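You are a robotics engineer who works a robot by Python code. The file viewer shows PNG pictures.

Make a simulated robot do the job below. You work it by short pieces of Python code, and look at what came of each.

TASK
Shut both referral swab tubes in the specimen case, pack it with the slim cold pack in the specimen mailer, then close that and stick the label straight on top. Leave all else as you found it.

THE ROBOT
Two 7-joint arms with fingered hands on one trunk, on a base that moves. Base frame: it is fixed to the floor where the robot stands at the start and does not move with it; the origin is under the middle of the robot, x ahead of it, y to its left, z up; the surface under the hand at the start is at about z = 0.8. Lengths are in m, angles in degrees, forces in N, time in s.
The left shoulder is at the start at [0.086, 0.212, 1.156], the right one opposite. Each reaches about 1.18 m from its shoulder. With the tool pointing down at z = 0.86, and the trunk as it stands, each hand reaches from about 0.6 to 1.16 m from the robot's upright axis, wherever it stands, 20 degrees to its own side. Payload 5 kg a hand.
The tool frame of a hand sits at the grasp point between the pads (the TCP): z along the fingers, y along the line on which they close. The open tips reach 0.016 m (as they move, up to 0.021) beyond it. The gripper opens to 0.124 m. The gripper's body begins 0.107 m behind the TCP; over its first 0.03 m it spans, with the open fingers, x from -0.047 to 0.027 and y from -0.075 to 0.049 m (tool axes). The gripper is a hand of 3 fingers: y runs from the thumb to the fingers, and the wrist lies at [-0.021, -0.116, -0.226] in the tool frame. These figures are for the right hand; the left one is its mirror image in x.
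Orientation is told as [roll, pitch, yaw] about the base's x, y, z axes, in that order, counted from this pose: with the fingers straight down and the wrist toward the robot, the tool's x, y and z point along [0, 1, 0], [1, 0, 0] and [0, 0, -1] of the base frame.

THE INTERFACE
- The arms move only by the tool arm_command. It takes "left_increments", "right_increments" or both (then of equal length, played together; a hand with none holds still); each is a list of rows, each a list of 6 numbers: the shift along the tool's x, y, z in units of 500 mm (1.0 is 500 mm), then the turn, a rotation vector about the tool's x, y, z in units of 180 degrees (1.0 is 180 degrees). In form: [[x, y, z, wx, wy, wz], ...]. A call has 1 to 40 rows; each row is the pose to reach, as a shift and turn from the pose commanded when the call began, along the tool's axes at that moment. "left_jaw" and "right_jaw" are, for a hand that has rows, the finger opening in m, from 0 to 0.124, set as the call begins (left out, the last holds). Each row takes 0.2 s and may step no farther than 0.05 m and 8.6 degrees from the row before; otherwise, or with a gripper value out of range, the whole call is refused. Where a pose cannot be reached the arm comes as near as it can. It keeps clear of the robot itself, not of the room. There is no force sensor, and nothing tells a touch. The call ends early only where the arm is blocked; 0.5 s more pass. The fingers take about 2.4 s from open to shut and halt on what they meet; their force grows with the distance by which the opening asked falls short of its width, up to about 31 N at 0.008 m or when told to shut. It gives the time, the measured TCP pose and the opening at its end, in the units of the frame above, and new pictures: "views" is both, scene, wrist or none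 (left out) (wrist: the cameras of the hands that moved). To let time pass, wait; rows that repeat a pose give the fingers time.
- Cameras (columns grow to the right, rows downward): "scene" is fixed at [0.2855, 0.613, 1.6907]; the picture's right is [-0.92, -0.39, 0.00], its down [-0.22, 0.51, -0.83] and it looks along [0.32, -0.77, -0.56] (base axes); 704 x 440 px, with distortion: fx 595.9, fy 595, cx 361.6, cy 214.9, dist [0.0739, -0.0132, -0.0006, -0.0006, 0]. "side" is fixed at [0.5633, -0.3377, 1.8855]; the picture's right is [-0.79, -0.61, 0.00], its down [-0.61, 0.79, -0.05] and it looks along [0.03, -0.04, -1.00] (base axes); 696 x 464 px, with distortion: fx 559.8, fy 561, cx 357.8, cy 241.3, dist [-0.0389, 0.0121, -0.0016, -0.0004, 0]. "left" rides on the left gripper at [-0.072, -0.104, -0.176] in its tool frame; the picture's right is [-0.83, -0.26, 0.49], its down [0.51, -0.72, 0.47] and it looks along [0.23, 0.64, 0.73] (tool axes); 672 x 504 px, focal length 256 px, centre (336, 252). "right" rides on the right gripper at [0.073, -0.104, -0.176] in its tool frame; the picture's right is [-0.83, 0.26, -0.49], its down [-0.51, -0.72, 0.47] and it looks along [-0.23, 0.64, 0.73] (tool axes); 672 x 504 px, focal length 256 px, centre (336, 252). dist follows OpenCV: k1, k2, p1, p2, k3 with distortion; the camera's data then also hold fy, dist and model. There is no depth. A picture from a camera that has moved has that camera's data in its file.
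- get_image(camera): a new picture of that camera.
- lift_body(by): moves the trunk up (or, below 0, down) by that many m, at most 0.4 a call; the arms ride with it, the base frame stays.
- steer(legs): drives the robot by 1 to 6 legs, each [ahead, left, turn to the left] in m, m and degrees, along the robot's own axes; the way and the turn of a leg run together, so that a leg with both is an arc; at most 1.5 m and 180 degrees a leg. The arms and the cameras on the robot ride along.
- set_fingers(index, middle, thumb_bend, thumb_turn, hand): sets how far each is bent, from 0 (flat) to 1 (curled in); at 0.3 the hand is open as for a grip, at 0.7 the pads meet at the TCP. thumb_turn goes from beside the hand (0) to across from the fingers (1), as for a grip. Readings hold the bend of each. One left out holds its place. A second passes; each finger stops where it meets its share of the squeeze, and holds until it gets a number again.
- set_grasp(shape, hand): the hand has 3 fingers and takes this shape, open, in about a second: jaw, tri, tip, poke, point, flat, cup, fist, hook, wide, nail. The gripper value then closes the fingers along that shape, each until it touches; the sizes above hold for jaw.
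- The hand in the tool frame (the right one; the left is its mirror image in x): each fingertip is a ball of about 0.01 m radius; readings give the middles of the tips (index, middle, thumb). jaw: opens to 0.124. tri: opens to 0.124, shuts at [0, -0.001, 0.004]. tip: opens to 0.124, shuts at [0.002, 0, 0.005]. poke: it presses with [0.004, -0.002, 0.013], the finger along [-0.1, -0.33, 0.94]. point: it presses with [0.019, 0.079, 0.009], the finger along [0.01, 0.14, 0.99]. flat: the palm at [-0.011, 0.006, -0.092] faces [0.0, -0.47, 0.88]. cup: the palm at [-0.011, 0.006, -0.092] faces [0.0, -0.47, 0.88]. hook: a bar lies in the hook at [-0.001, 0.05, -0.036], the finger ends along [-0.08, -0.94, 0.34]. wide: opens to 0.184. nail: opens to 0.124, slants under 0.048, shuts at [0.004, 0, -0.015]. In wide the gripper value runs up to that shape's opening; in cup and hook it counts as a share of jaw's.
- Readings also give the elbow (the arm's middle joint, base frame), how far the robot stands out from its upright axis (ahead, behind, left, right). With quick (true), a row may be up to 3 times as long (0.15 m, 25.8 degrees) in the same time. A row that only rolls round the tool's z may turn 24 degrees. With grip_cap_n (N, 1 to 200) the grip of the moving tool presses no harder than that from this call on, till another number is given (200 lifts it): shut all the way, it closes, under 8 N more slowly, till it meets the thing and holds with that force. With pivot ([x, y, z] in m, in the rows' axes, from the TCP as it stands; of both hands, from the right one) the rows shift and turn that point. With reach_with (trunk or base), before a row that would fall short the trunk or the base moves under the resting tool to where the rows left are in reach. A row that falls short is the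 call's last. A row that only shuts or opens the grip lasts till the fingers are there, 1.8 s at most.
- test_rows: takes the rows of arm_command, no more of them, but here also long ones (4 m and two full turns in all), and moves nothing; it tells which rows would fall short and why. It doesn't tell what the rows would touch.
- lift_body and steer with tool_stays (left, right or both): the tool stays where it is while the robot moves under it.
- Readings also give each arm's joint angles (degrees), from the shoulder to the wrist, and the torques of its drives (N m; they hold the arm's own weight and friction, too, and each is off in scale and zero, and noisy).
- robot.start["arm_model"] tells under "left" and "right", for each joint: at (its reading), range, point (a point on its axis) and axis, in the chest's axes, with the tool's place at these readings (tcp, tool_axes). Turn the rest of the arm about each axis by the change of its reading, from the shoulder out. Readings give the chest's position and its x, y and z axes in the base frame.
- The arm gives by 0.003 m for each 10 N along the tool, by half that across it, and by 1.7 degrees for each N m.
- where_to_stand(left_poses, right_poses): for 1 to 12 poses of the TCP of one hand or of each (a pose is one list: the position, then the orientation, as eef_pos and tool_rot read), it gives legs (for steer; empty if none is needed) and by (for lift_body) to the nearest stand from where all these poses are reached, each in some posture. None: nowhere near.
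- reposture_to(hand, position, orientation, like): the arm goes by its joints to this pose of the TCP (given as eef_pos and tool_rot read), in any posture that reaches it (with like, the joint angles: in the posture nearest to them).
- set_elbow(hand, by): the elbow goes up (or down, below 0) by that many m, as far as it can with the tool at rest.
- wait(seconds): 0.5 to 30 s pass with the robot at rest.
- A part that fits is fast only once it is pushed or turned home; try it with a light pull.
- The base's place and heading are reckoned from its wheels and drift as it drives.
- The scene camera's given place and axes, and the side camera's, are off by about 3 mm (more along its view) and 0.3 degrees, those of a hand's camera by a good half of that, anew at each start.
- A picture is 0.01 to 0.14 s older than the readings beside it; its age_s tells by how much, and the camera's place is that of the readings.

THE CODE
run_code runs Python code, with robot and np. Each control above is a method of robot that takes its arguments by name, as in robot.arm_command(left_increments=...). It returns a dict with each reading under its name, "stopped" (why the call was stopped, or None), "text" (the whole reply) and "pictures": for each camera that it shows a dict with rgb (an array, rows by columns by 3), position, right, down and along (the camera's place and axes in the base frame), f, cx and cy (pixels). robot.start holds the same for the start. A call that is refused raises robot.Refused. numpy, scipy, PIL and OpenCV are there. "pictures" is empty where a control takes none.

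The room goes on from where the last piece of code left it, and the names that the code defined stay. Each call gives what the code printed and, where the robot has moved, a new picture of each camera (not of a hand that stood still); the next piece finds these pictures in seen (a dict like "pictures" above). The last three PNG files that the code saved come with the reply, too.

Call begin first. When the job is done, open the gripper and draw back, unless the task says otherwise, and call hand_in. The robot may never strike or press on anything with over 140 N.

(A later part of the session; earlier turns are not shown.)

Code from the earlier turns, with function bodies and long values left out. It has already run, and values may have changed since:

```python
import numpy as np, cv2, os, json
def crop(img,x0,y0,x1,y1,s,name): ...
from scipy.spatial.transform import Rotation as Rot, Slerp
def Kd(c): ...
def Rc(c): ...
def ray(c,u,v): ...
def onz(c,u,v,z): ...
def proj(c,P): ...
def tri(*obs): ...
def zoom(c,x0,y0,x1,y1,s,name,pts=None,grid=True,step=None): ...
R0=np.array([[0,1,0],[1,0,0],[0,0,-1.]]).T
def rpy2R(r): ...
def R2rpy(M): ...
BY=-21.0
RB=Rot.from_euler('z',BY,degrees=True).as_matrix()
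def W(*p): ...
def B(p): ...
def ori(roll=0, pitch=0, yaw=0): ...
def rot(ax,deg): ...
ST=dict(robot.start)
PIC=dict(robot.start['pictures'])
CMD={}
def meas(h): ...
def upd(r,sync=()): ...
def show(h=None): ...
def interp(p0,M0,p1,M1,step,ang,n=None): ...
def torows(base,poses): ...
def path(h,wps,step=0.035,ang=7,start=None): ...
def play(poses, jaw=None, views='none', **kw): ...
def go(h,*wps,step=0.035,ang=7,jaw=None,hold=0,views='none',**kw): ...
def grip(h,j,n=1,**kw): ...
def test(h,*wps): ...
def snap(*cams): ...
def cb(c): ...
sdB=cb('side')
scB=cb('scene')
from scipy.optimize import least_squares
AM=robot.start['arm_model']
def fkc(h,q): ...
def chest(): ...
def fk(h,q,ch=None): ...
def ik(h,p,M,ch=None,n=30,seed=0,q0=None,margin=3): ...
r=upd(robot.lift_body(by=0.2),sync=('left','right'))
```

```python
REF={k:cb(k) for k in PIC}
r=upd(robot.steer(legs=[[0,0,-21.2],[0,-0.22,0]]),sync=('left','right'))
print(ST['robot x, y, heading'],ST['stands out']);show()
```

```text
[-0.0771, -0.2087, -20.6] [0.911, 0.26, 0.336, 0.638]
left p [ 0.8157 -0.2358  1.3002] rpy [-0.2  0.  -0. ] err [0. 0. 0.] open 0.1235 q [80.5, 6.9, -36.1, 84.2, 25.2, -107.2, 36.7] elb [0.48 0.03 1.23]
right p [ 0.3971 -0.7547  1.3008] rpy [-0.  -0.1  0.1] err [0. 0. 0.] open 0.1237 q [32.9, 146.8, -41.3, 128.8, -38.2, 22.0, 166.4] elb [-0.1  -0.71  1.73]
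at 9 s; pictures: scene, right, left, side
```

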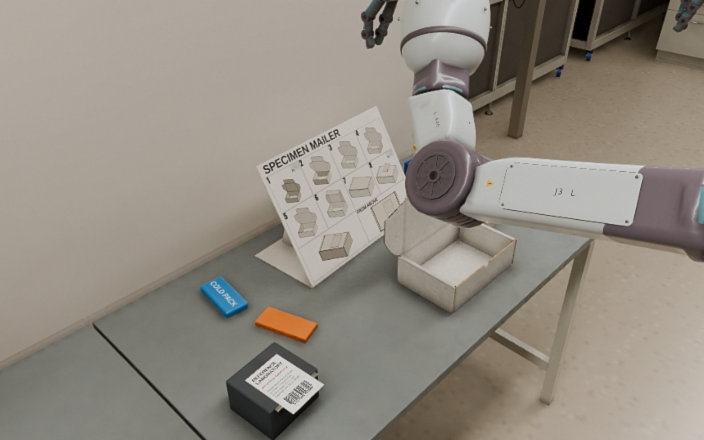

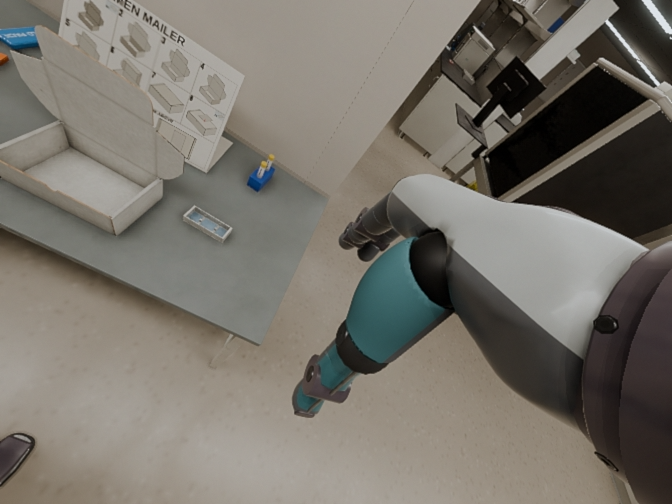

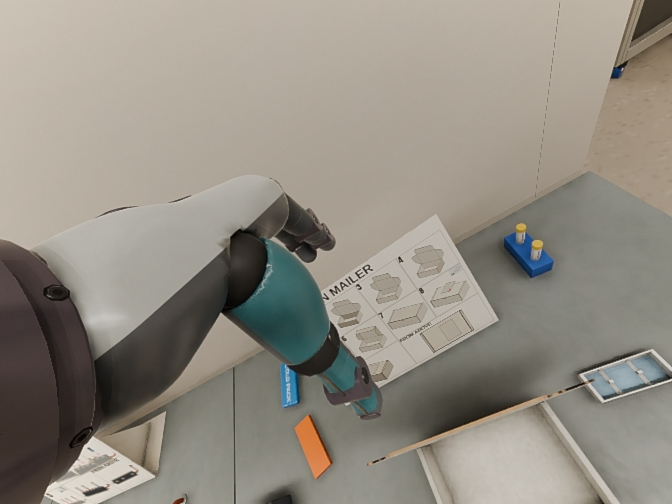

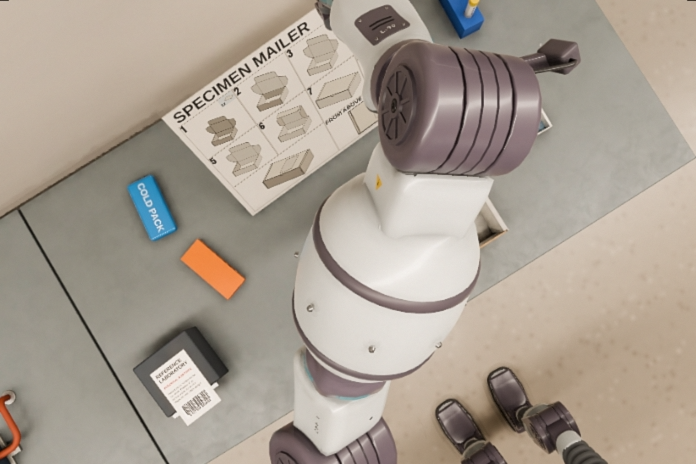

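```python
def pik(h,p,M,ch=None,n=25,top=6):
    s=ik(h,np.array(p,float),M,ch,n); s.sort(key=lambda a:-a[1])
    last=[]
    for q,m,e in s:
        if all(np.abs(q-l).max()>20 for l in last):
            print('  ',q.round(0),'margin',round(m),'elb',e.round(2));last.append(q)
            if len(last)>=top:break
    return s
print('L');pik('left',[0.70,0.1,1.15],ori());
print('R');pik('right',[0.70,-0.62,1.05],ori());
print('R2');pik('right',[0.70,-0.52,0.83],ori());
print(chest())
```

```text
L
   [  99.   65.  -87.  111. -118.   67. -129.] margin 33 elb [0.25 0.41 1.36]
   [  79.   63.  -62.  111. -122.   75. -134.] margin 33 elb [0.25 0.4  1.29]
   [ 65.  58. -44. 111.  53. -83.  41.] margin 32 elb [0.26 0.38 1.23]
   [  55.   50.  -28.  111. -133.   91. -146.] margin 24 elb [0.27 0.35 1.16]
   [ 128.   62. -124.  111. -113.   54. -122.] margin 23 elb [0.25 0.4  1.47]
   [-32. 131.  27. 111.  72. -37.  67.] margin 16 elb [0.26 0.34 1.58]
R
   [ 46.  59. -31. 106.  50. -73.  31.] margin 38 elb [ 0.2  -0.83  1.17]
   [  96.   71.  -96.  106. -121.   53. -133.] margin 38 elb [ 0.21 -0.87  1.35]
   [  59.   66.  -50.  106. -126.   65. -142.] margin 30 elb [ 0.2  -0.86  1.24]
   [ 36.  36.  -3. 106.  35. -91.  12.] margin 24 elb [ 0.22 -0.71  1.03]
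   [  45.   58.  -28.  106. -131.   74. -150.] margin 22 elb [ 0.2  -0.83  1.16]
   [ -53.  115.   45.  106. -118.   41. -123.] margin 13 elb [ 0.23 -0.85  1.45]
R2
   [ 47.  52. -56.  99.  32. -56.  49.] margin 45 elb [ 0.22 -0.79  1.12]
   [ 25.  26. -12.  99.  20. -71.  15.] margin 44 elb [ 0.16 -0.64  0.96]
   [  96.   52. -124.   99.   32.  -39.   86.] margin 23 elb [ 0.33 -0.79  1.32]
   [  76.   57.  -96.   99. -146.   46. -111.] margin 18 elb [ 0.29 -0.81  1.24]
   [  52.   54.  -63.   99. -147.   54. -127.] margin 17 elb [ 0.24 -0.8   1.15]
   [  99.   51. -129.   99. -149.   37.  -91.] margin 15 elb [ 0.34 -0.78  1.34]
(array([-0.001 , -0.2197,  1.3695]), array([[ 0.9839, -0.0026,  0.1789],
       [ 0.0025,  1.    ,  0.0016],
       [-0.1789, -0.0011,  0.9839]]))
at 9 s; pictures: none, as the robot has not moved
```

```python
def repo(h,p,M,like=None):
    a=dict(hand=h,position=[float(x) for x in W(p)],orientation=[float(x) for x in R2rpy(RB@M)])
    if like is not None:a['like']=[float(x) for x in like]
    r=upd(robot.reposture_to(**a),sync=('left','right'));show(h);return r
repo('left',[0.70,0.1,1.25],ori(),[75,60,-50,111,55,-80,42])
repo('right',[0.66,-0.68,1.2],ori(),[60,65,-45,106,55,-70,38])
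```

```text
left p [0.7011 0.1004 1.2507] rpy [ 0.   0.  -0.2] err [0. 0. 0.] open 0.1235 q [78.7, 58.1, -47.7, 109.3, 60.9, -88.2, 40.3] elb [0.28 0.39 1.29]
right p [ 0.6599 -0.6805  1.2005] rpy [-0.1 -0.2 -0.1] err [0. 0. 0.] open 0.1237 q [60.4, 72.3, -34.8, 109.0, 66.1, -76.9, 29.2] elb [ 0.16 -0.88  1.29]
at 19 s; pictures: scene, right, left, side
```

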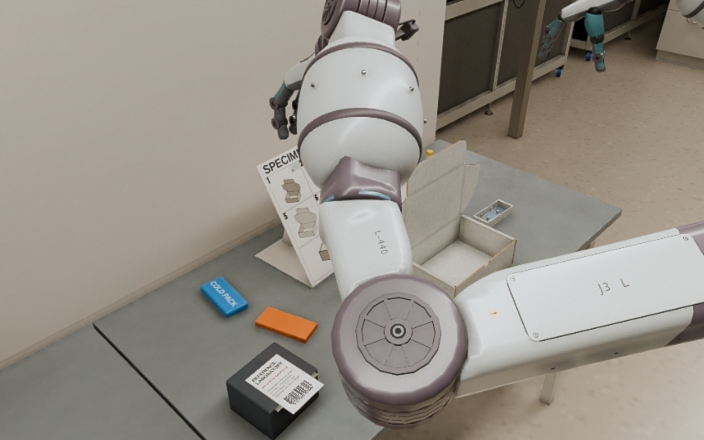

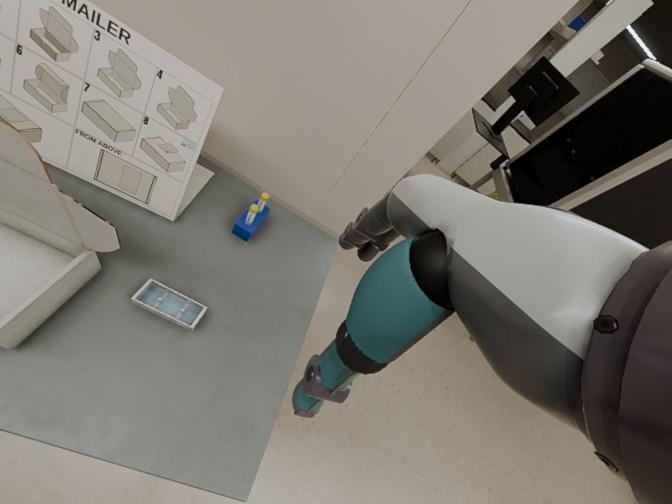

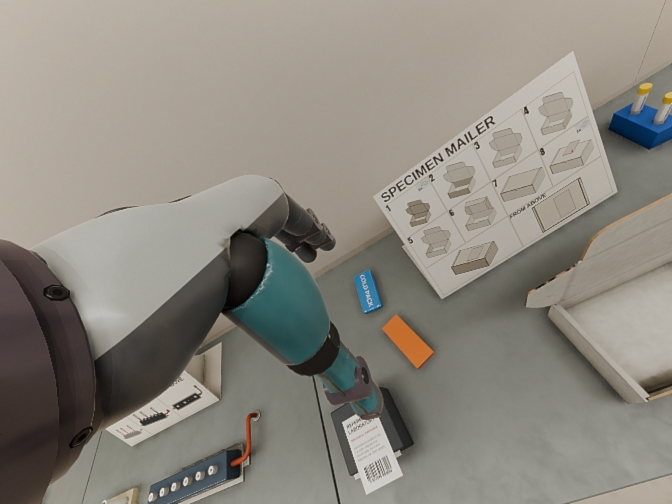

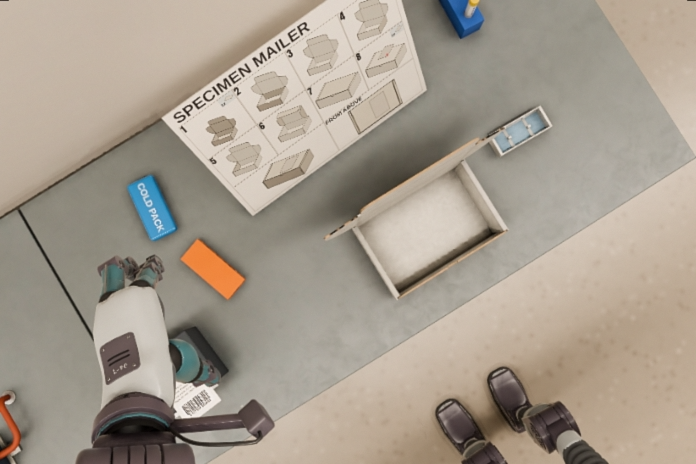

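```python
test('right',([0.74,-0.63,0.88],ori()))
test('left',([0.78,-0.02,1.14],ori(0,-15,-10)))
play({'right':path('right',[([0.74,-0.63,0.88],ori())]),'left':path('left',[([0.78,-0.02,1.14],ori(0,-15,-10))])},views='wrist')
show()
cR1=cb('right');cL1=cb('left')
zoom(cR1,120,260,340,440,6,'a.png')
zoom(cL1,330,120,672,440,4,'b.png')
```

```text
every row is in reach
right fingertips at the last pose, as now bent (base frame): [[0.534, -0.869, 0.875], [0.526, -0.892, 0.874], [0.397, -0.826, 0.878]]
every row is in reach
left fingertips at the last pose, as now bent (base frame): [[0.775, -0.341, 1.154], [0.789, -0.321, 1.153], [0.661, -0.263, 1.119]]
left p [ 0.78   -0.0207  1.1385] rpy [  0.  -15.2  -9.9] err [ 0.  -0.7 -1.5] open 0.1235 q [68.8, 48.7, -53.3, 107.6, 40.1, -66.2, 42.0] elb [0.31 0.33 1.21]
right p [ 0.7373 -0.6277  0.879 ] rpy [-0.1  0.2  0.1] err [-2.7  2.3 -1. ] open 0.1237 q [45.9, 55.2, -44.8, 91.8, 43.8, -54.9, 31.7] elb [ 0.21 -0.81  1.14]
at 22 s; pictures: scene, right, left, side, a.png, b.png
```

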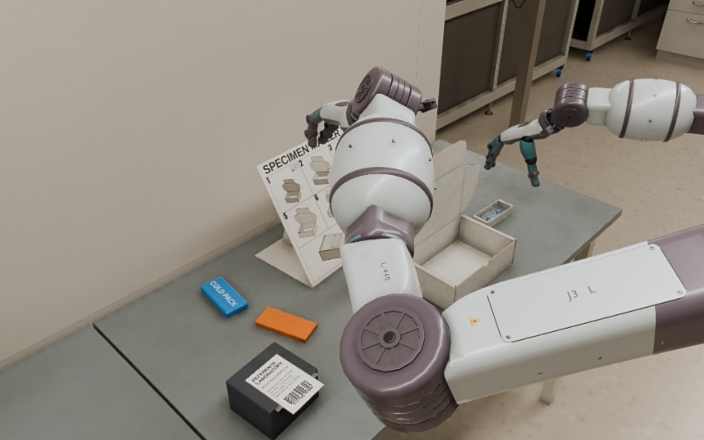

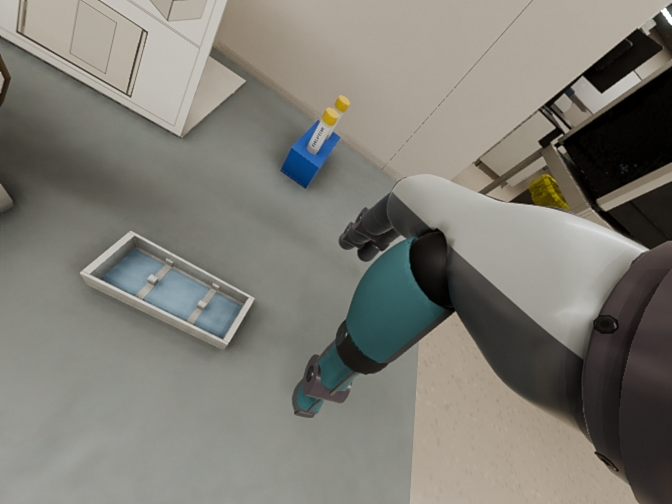

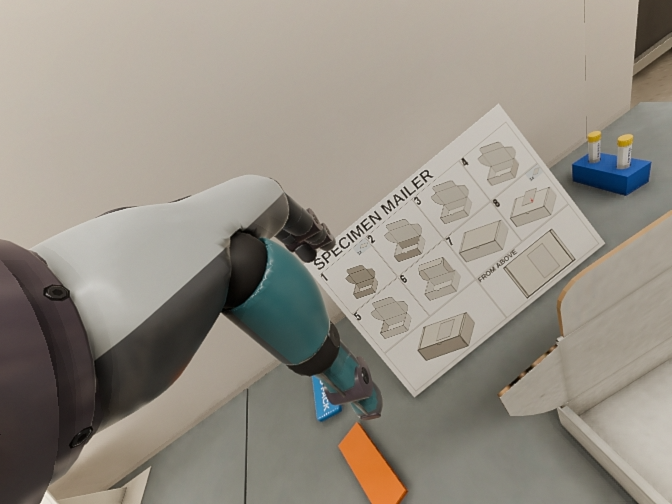

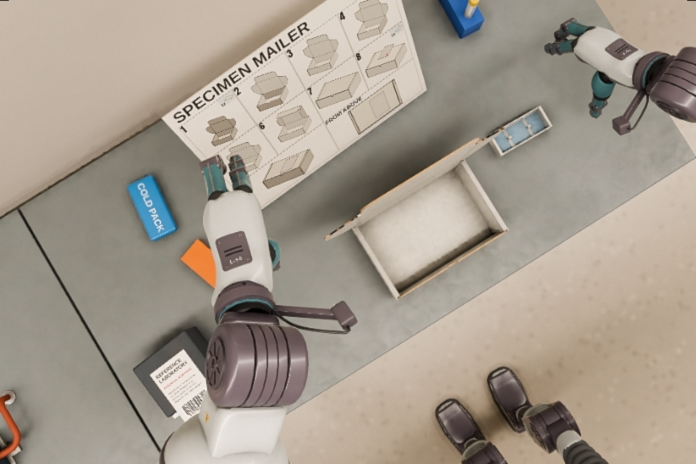

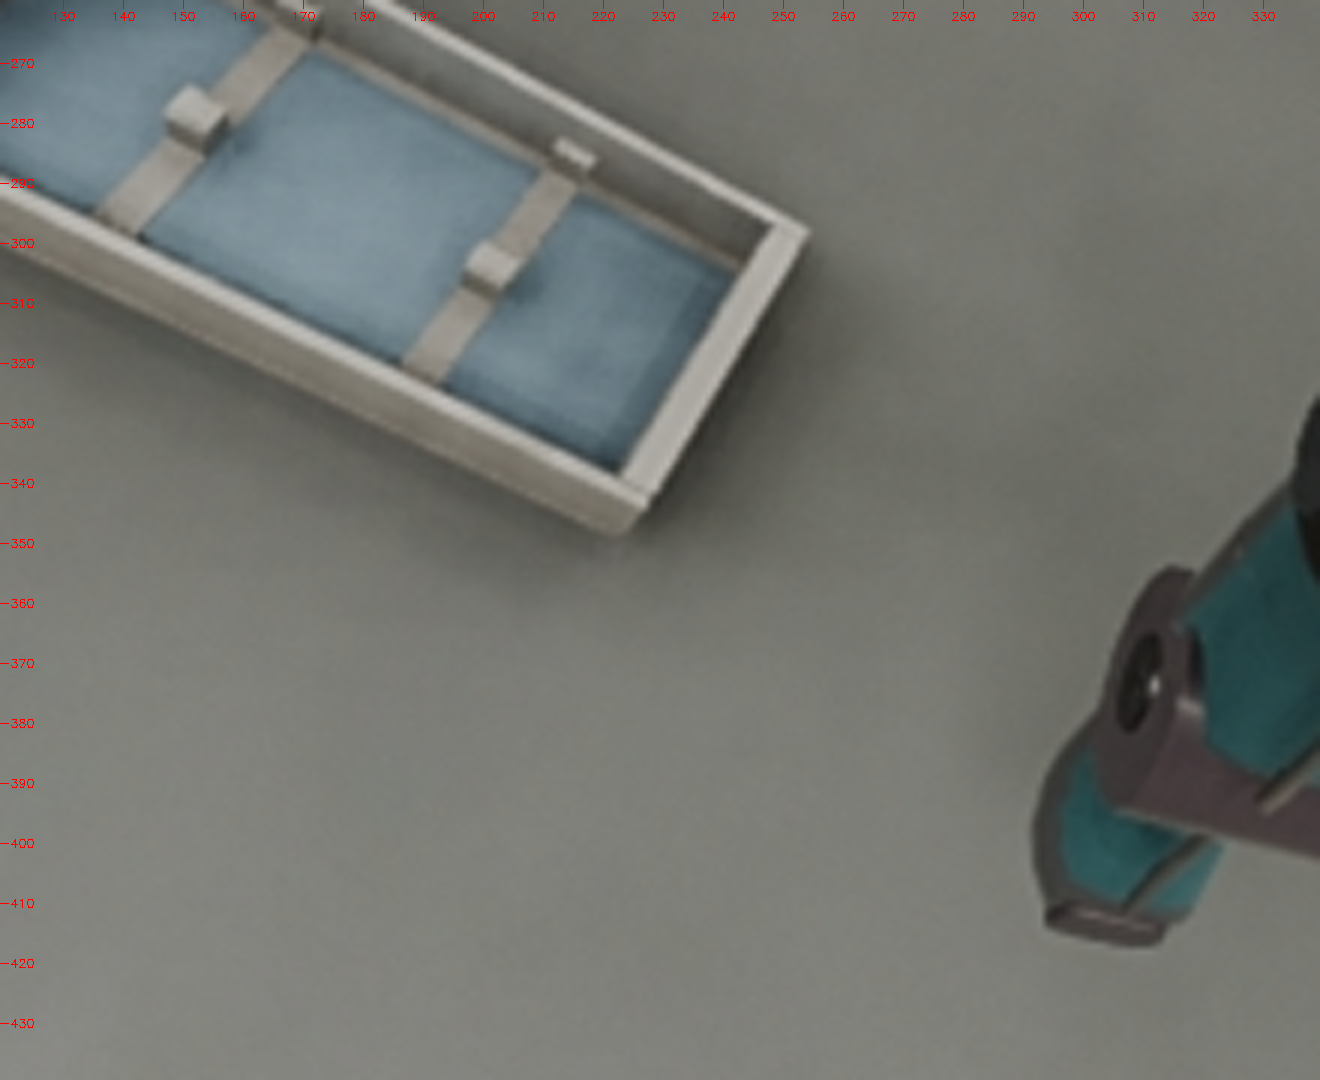

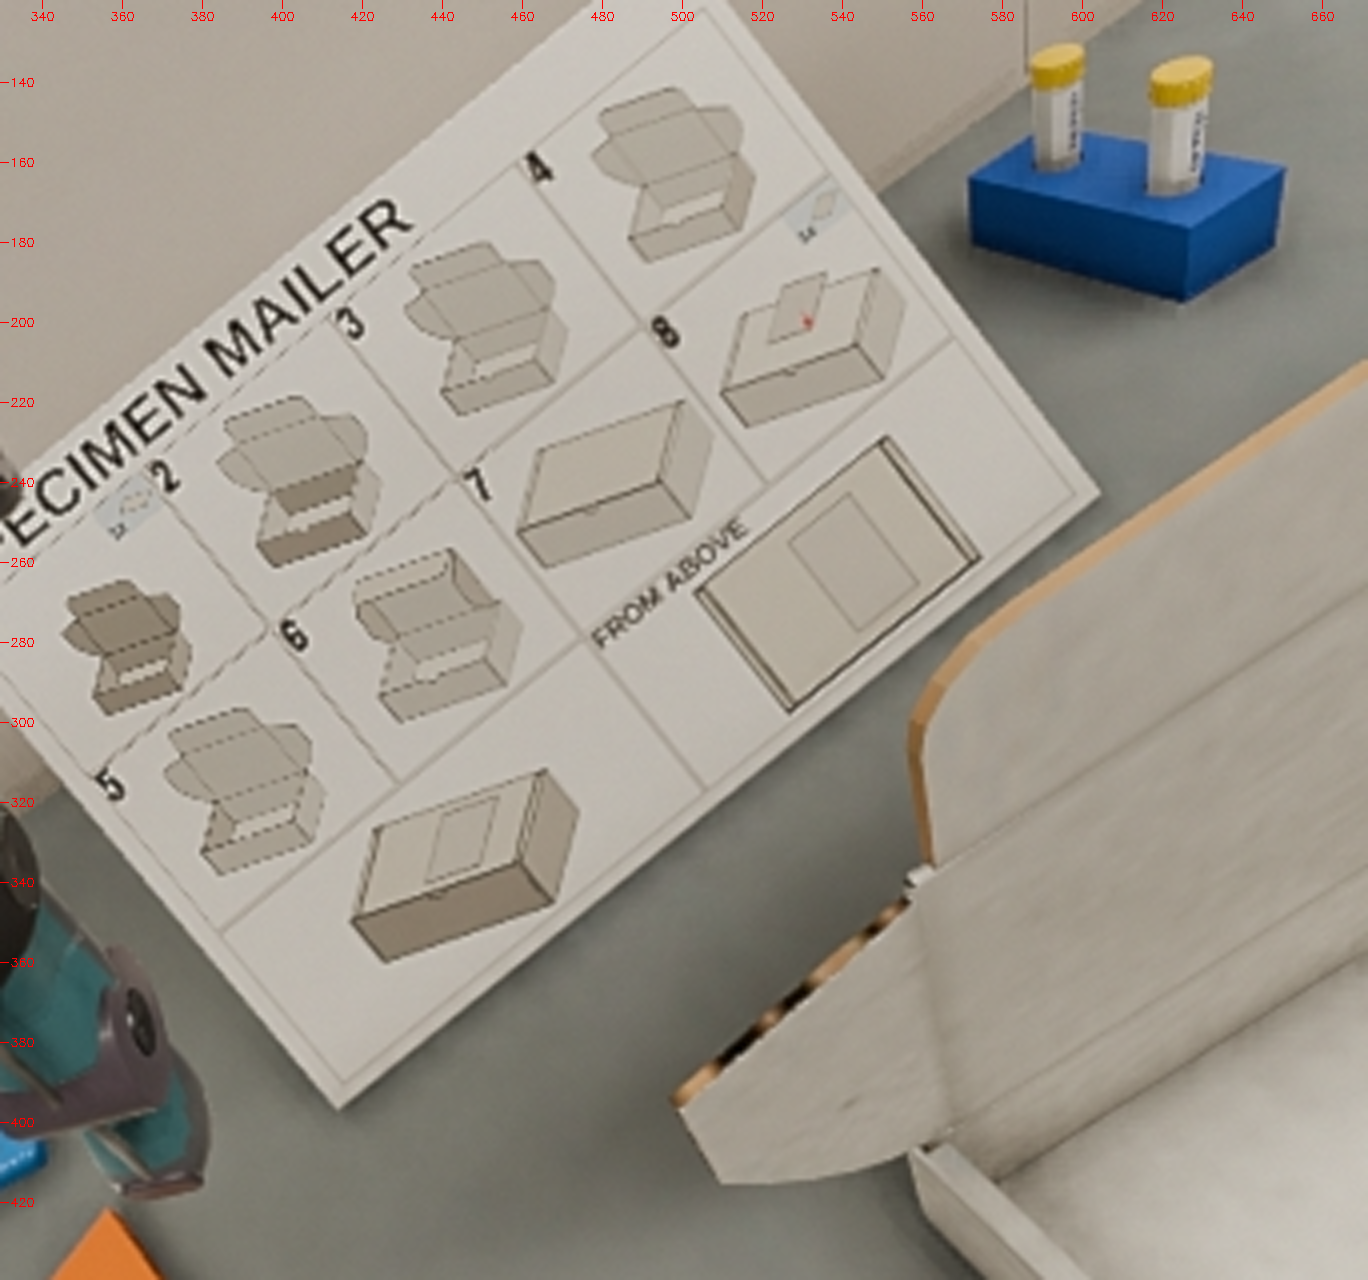

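```python
test('right',([0.86,-0.66,0.90],ori(0,0,35)))
go('right',([0.86,-0.66,0.90],ori(0,0,35)),hold=2,views='wrist')
show('right')
cR2=cb('right')
zoom(cR1,70,220,270,360,7,'a.png')
zoom(cR1,270,85,360,195,8,'b.png')
```

```text
every row is in reach
right fingertips at the last pose, as now bent (base frame): [[0.633, -0.897, 0.895], [0.64, -0.921, 0.894], [0.496, -0.94, 0.897]]
right p [ 0.8618 -0.661   0.8955] rpy [ 0.5  0.1 35. ] err [ 1.8 -1.  -4.5] open 0.1237 q [63.9, 41.0, -45.3, 52.4, 81.2, -57.6, -40.7] elb [ 0.34 -0.72  1.16]
at 24 s; pictures: scene, right, side, a.png, b.png
```

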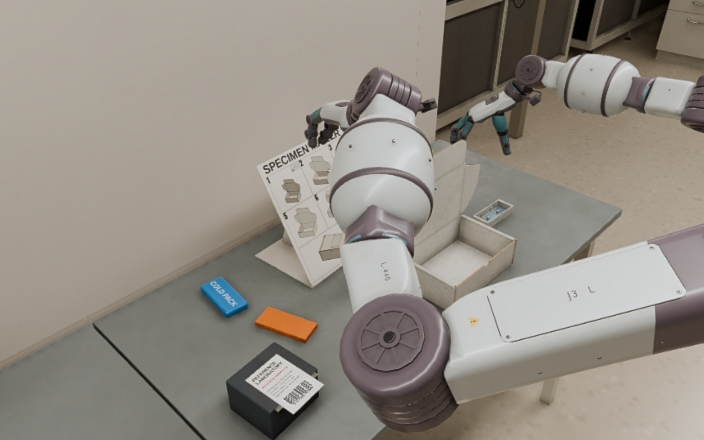

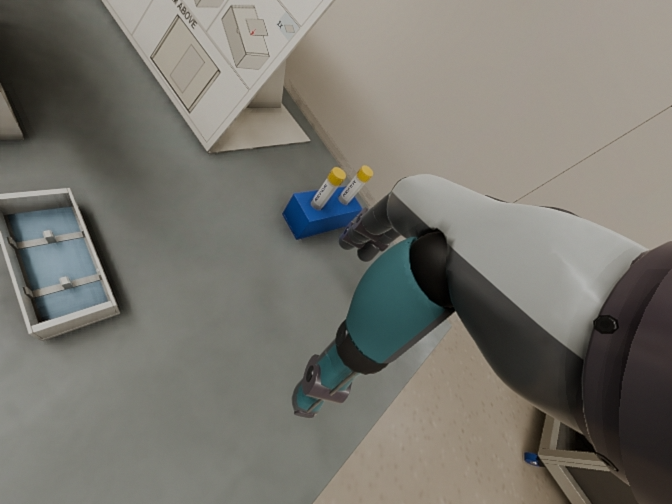

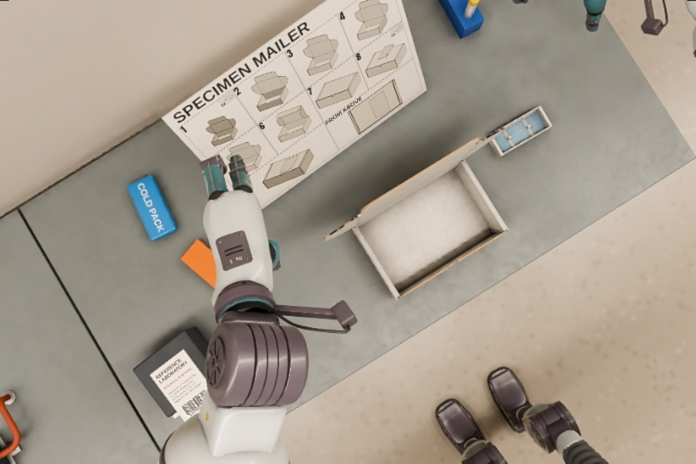

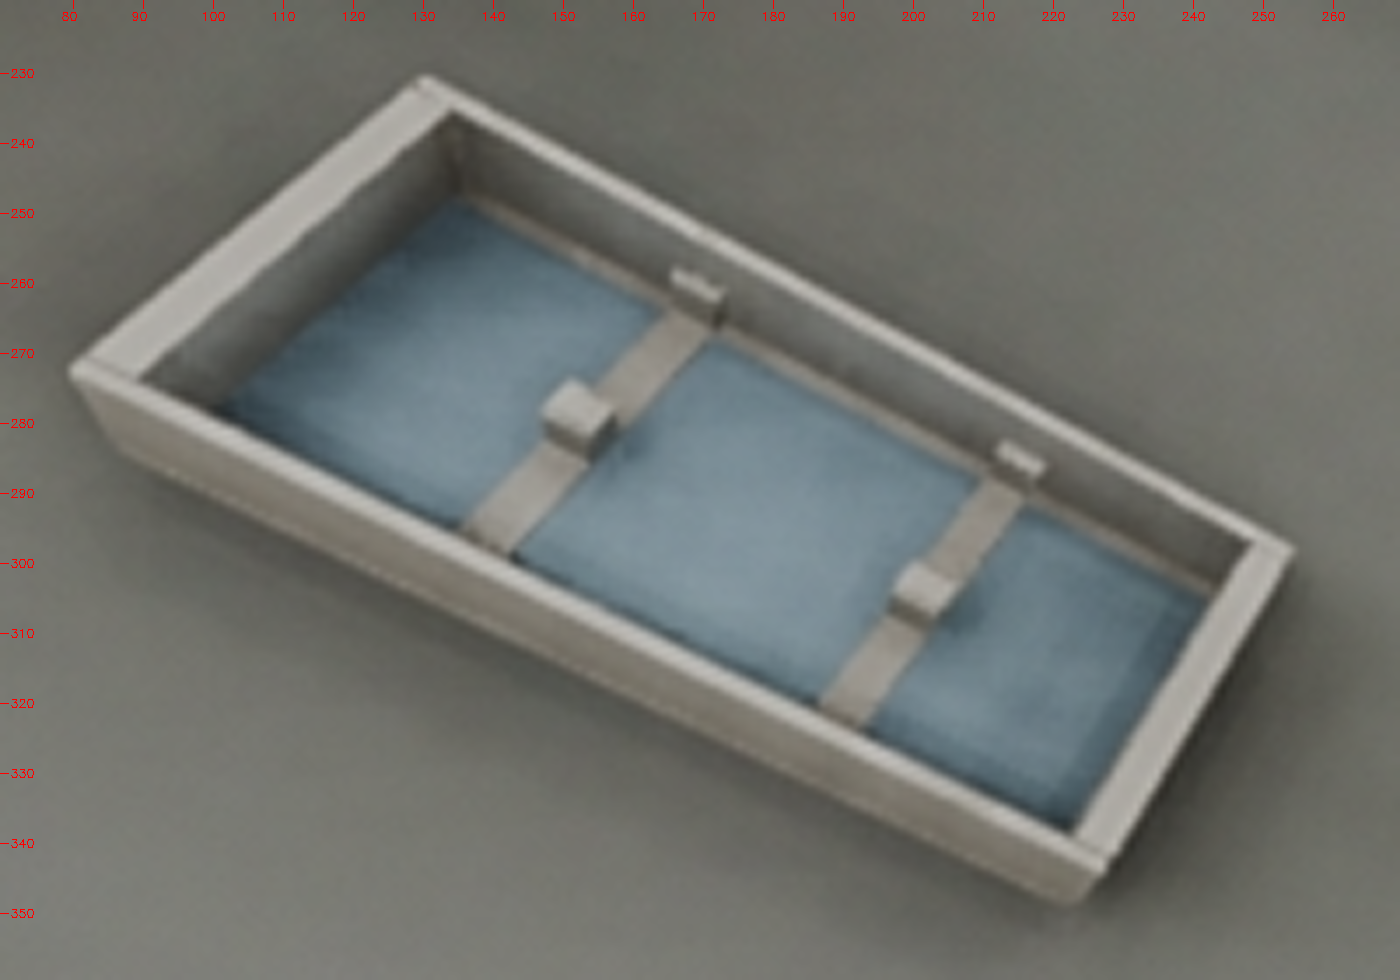

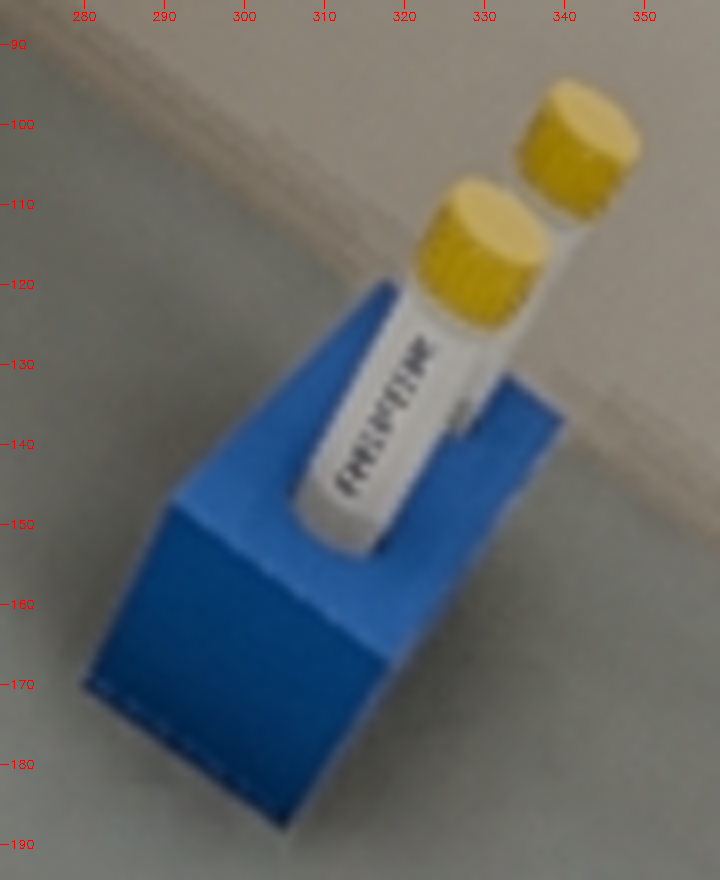

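```python
zoom(cR2,0,175,135,345,7,'a.png')
zoom(cR2,275,155,385,245,8,'b.png')
zoom(REF['side'],475,95,565,165,10,'c.png')
```

```text
at 24 s; pictures: a.png, b.png, c.png
```

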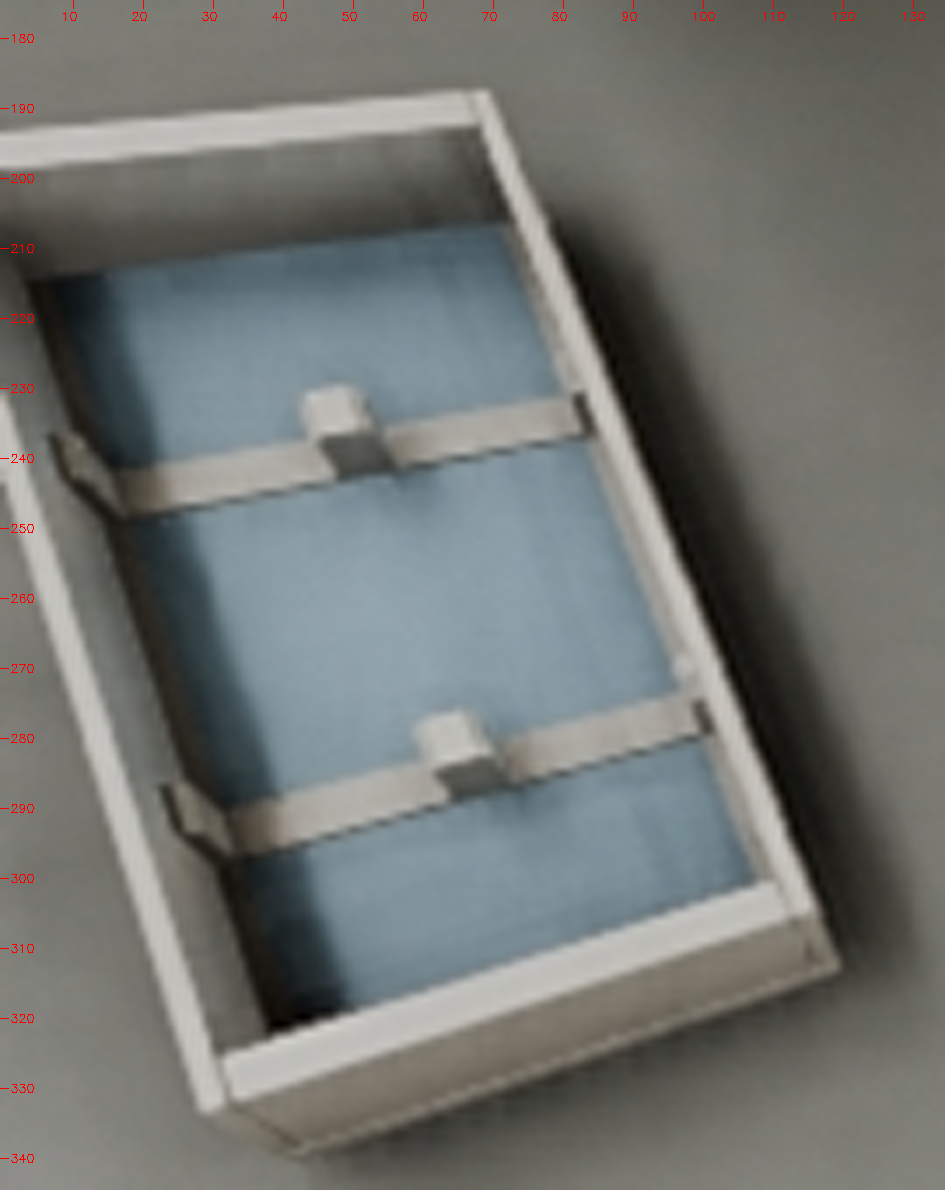

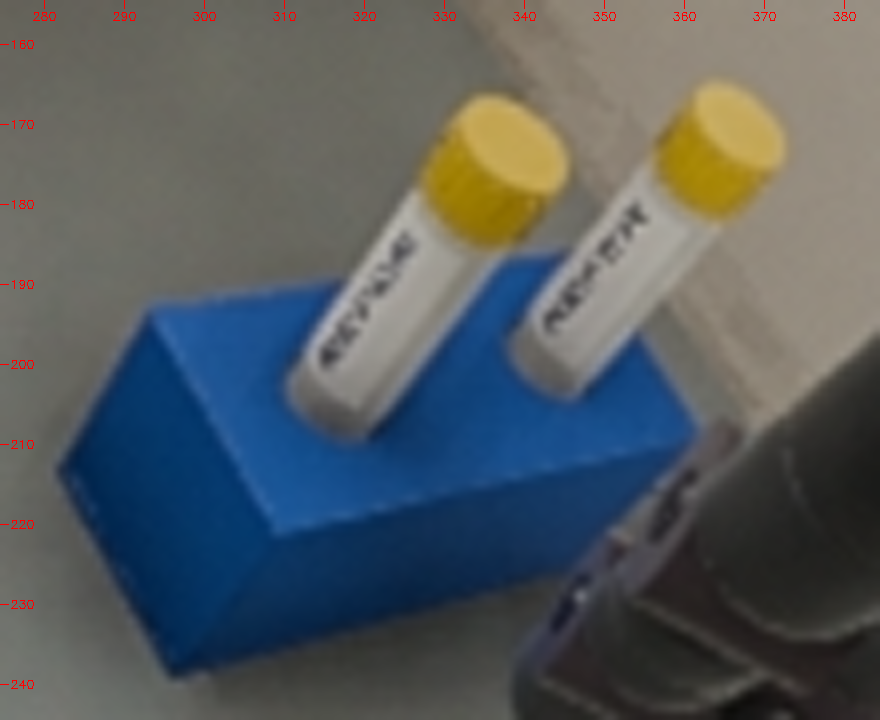

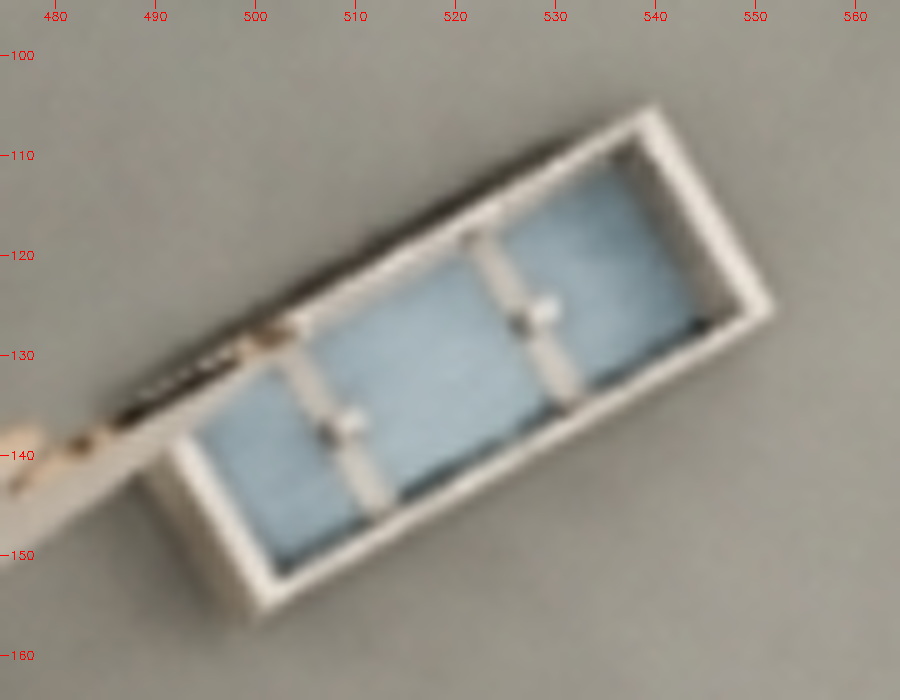

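```python
def Z(x0,y0,s,X,Y): return (x0+X/s-.5,y0+Y/s-.5)
a=lambda X,Y:(cR1,)+Z(70,220,7,X,Y)
b=lambda X,Y:(cR2,)+Z(0,175,7,X,Y)
s_=lambda X,Y:(REF['side'],)+Z(475,95,10,X,Y)
for n,o in dict(FarL=(a(424,73),b(488,90)),FarR=(a(1297,549),b(818,912)),NearR=(a(1103,872),b(200,1112)),NearRbot=(a(1072,908),b(297,1158)),
   pegL=(a(578,403),b(335,410)),pegR=(a(923,583),b(448,735))).items():
    print(n,*tri(*o))
for z in(0.822,0.826):
  print('nearL',onz(*a(68,372),z))
  print('side',[onz(*s_(*p),z) for p in[(655,103),(777,308),(262,612)]])
a=lambda X,Y:(cR1,)+Z(270,85,8,X,Y)
b=lambda X,Y:(cR2,)+Z(275,155,8,X,Y)
l=lambda X,Y:(cL1,)+Z(330,120,4,X,Y)
print('t1',*tri(a(502,220),b(515,143)),*tri(a(502,220),b(515,143),l(1182,70)))
print('t2',*tri(a(597,120),b(740,126)),*tri(a(597,120),b(740,126),l(1057,55)))
print('rack',*tri(a(172,497),b(150,310)),*tri(a(390,662),b(278,537)),*tri(a(565,420),b(700,432)))
print('rackbot',*tri(a(82,683),b(58,470)),*tri(a(285,830),b(175,680)))
print('t1base',onz(*b(333,400),0.835),onz(*a(340,518),0.835),'t2base',onz(*b(550,360),.835))
```

```text
FarL [ 0.7363 -0.453   0.8259] [0.0009 0.0009]
FarR [ 0.7338 -0.5686  0.8257] [0.0011 0.0011]
NearR [ 0.6881 -0.5672  0.8261] [0.001 0.001]
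NearRbot [ 0.6886 -0.5671  0.8033] [0.0014 0.0014]
pegL [ 0.7129 -0.4879  0.8166] [0.0009 0.0009]
pegR [ 0.7116 -0.5316  0.8169] [0.001 0.001]
nearL [ 0.6907 -0.4516  0.822 ]
side [array([ 0.7292, -0.5772,  0.822 ]), array([ 0.6831, -0.576 ,  0.822 ]), array([ 0.6852, -0.4589,  0.822 ])]
nearL [ 0.6897 -0.4534  0.826 ]
side [array([ 0.7289, -0.5755,  0.826 ]), array([ 0.6829, -0.5742,  0.826 ]), array([ 0.685 , -0.4576,  0.826 ])]
t1 [ 0.9502 -0.537   0.9071] [0.0005 0.0005] [ 0.9508 -0.5369  0.907 ] [0.0007 0.0004 0.0004]
t2 [ 0.9984 -0.5399  0.9075] [0.0004 0.0004] [ 1.0005 -0.5395  0.907 ] [0.0008 0.0007 0.0009]
rack [ 0.9281 -0.514   0.8481] [0.0005 0.0005] [ 0.9254 -0.5569  0.8479] [0.0006 0.0006] [ 1.0208 -0.5616  0.85  ] [0.0007 0.0007]
rackbot [ 0.9284 -0.5135  0.8047] [0.0006 0.0006] [ 0.9265 -0.5567  0.8041] [0.0008 0.0008]
t1base [ 0.9637 -0.529   0.835 ] [ 0.9702 -0.5365  0.835 ] t2base [ 1.0164 -0.5315  0.835 ]
at 24 s; pictures: none, as the robot has not moved
```

```python
def settle(h,p=None,M=None,tol=0.0006,it=3,views='none'):
    # correct steady-state error: CMD is shifted so that the measured pose meets (p,M)
    p=CMD[h][0].copy() if p is None else np.array(p,float); M=CMD[h][1].copy() if M is None else M
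    for k in range(it):
        pm,Mm=meas(h); dp=p-pm; dR=M@Mm.T
        if np.linalg.norm(dp)<tol and np.degrees(Rot.from_matrix(dR).magnitude())<0.25: break
        if np.linalg.norm(dp)>0.012: print('big error',dp);break
        play({h:[(CMD[h][0]+dp,dR@CMD[h][1])]*2})
    if views!='none': snap(h)
go('left',([0.70,0.25,1.15],ori(0,0,0)))
CAL=[cR1,cR2]
poses=[([0.84,-0.62,0.95],ori(0,0,60)),([0.76,-0.66,0.90],ori(25,0,10)),([0.72,-0.64,0.92],ori(0,-25,10)),([0.76,-0.62,0.90],ori(0,0,-30)),([0.76,-0.56,0.97],ori(0,15,0)),([0.74,-0.60,0.87],ori(10,10,15))]
for p,M in poses: 
    print(np.array([p+M@np.array(x) for x in([0.073,-0.104,-0.176],[-0.021,-0.116,-0.226],[0,0.09,0],[0,-0.08,0])]).round(3).tolist())
test('right',*poses)
r=robot.wait(seconds=1);upd(r);show()
zoom(REF['side'],315,125,520,310,6,'a.png')
zoom(REF['scene'],375,130,530,320,6,'b.png')
zoom(REF['right'],155,195,340,390,6,'c.png')
```

```text
[[0.725, -0.674, 1.126], [0.8, -0.731, 1.176], [0.885, -0.542, 0.95], [0.8, -0.689, 0.95]]
[[0.659, -0.686, 1.09], [0.666, -0.793, 1.096], [0.849, -0.644, 0.9], [0.681, -0.674, 0.9]]
[[0.541, -0.597, 1.036], [0.526, -0.696, 1.076], [0.8, -0.626, 0.958], [0.649, -0.653, 0.886]]
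[[0.706, -0.505, 1.076], [0.649, -0.58, 1.126], [0.838, -0.665, 0.9], [0.691, -0.58, 0.9]]
[[0.705, -0.487, 1.167], [0.706, -0.581, 1.218], [0.847, -0.56, 0.947], [0.683, -0.56, 0.991]]
[[0.662, -0.578, 1.071], [0.682, -0.678, 1.106], [0.826, -0.577, 0.854], [0.664, -0.62, 0.884]]
every row is in reach
right fingertips at the last pose, as now bent (base frame): [[0.545, -0.821, 0.855], [0.543, -0.846, 0.849], [0.404, -0.816, 0.88]]
left p [0.6987 0.2482 1.1515] rpy [0.  0.2 0.1] err [-1.3 -1.8  1.5] open 0.1235 q [67.0, 71.0, -47.5, 102.9, 65.1, -69.6, 28.2] elb [0.18 0.44 1.29]
right p [ 0.8607 -0.66    0.8974] rpy [ 0.3  0.  35. ] err [ 0.7  0.  -2.6] open 0.1237 q [63.8, 41.1, -45.3, 52.6, 81.1, -57.6, -40.5] elb [ 0.34 -0.73  1.16]
at 27 s; pictures: scene, left, side, a.png, b.png, c.png
```

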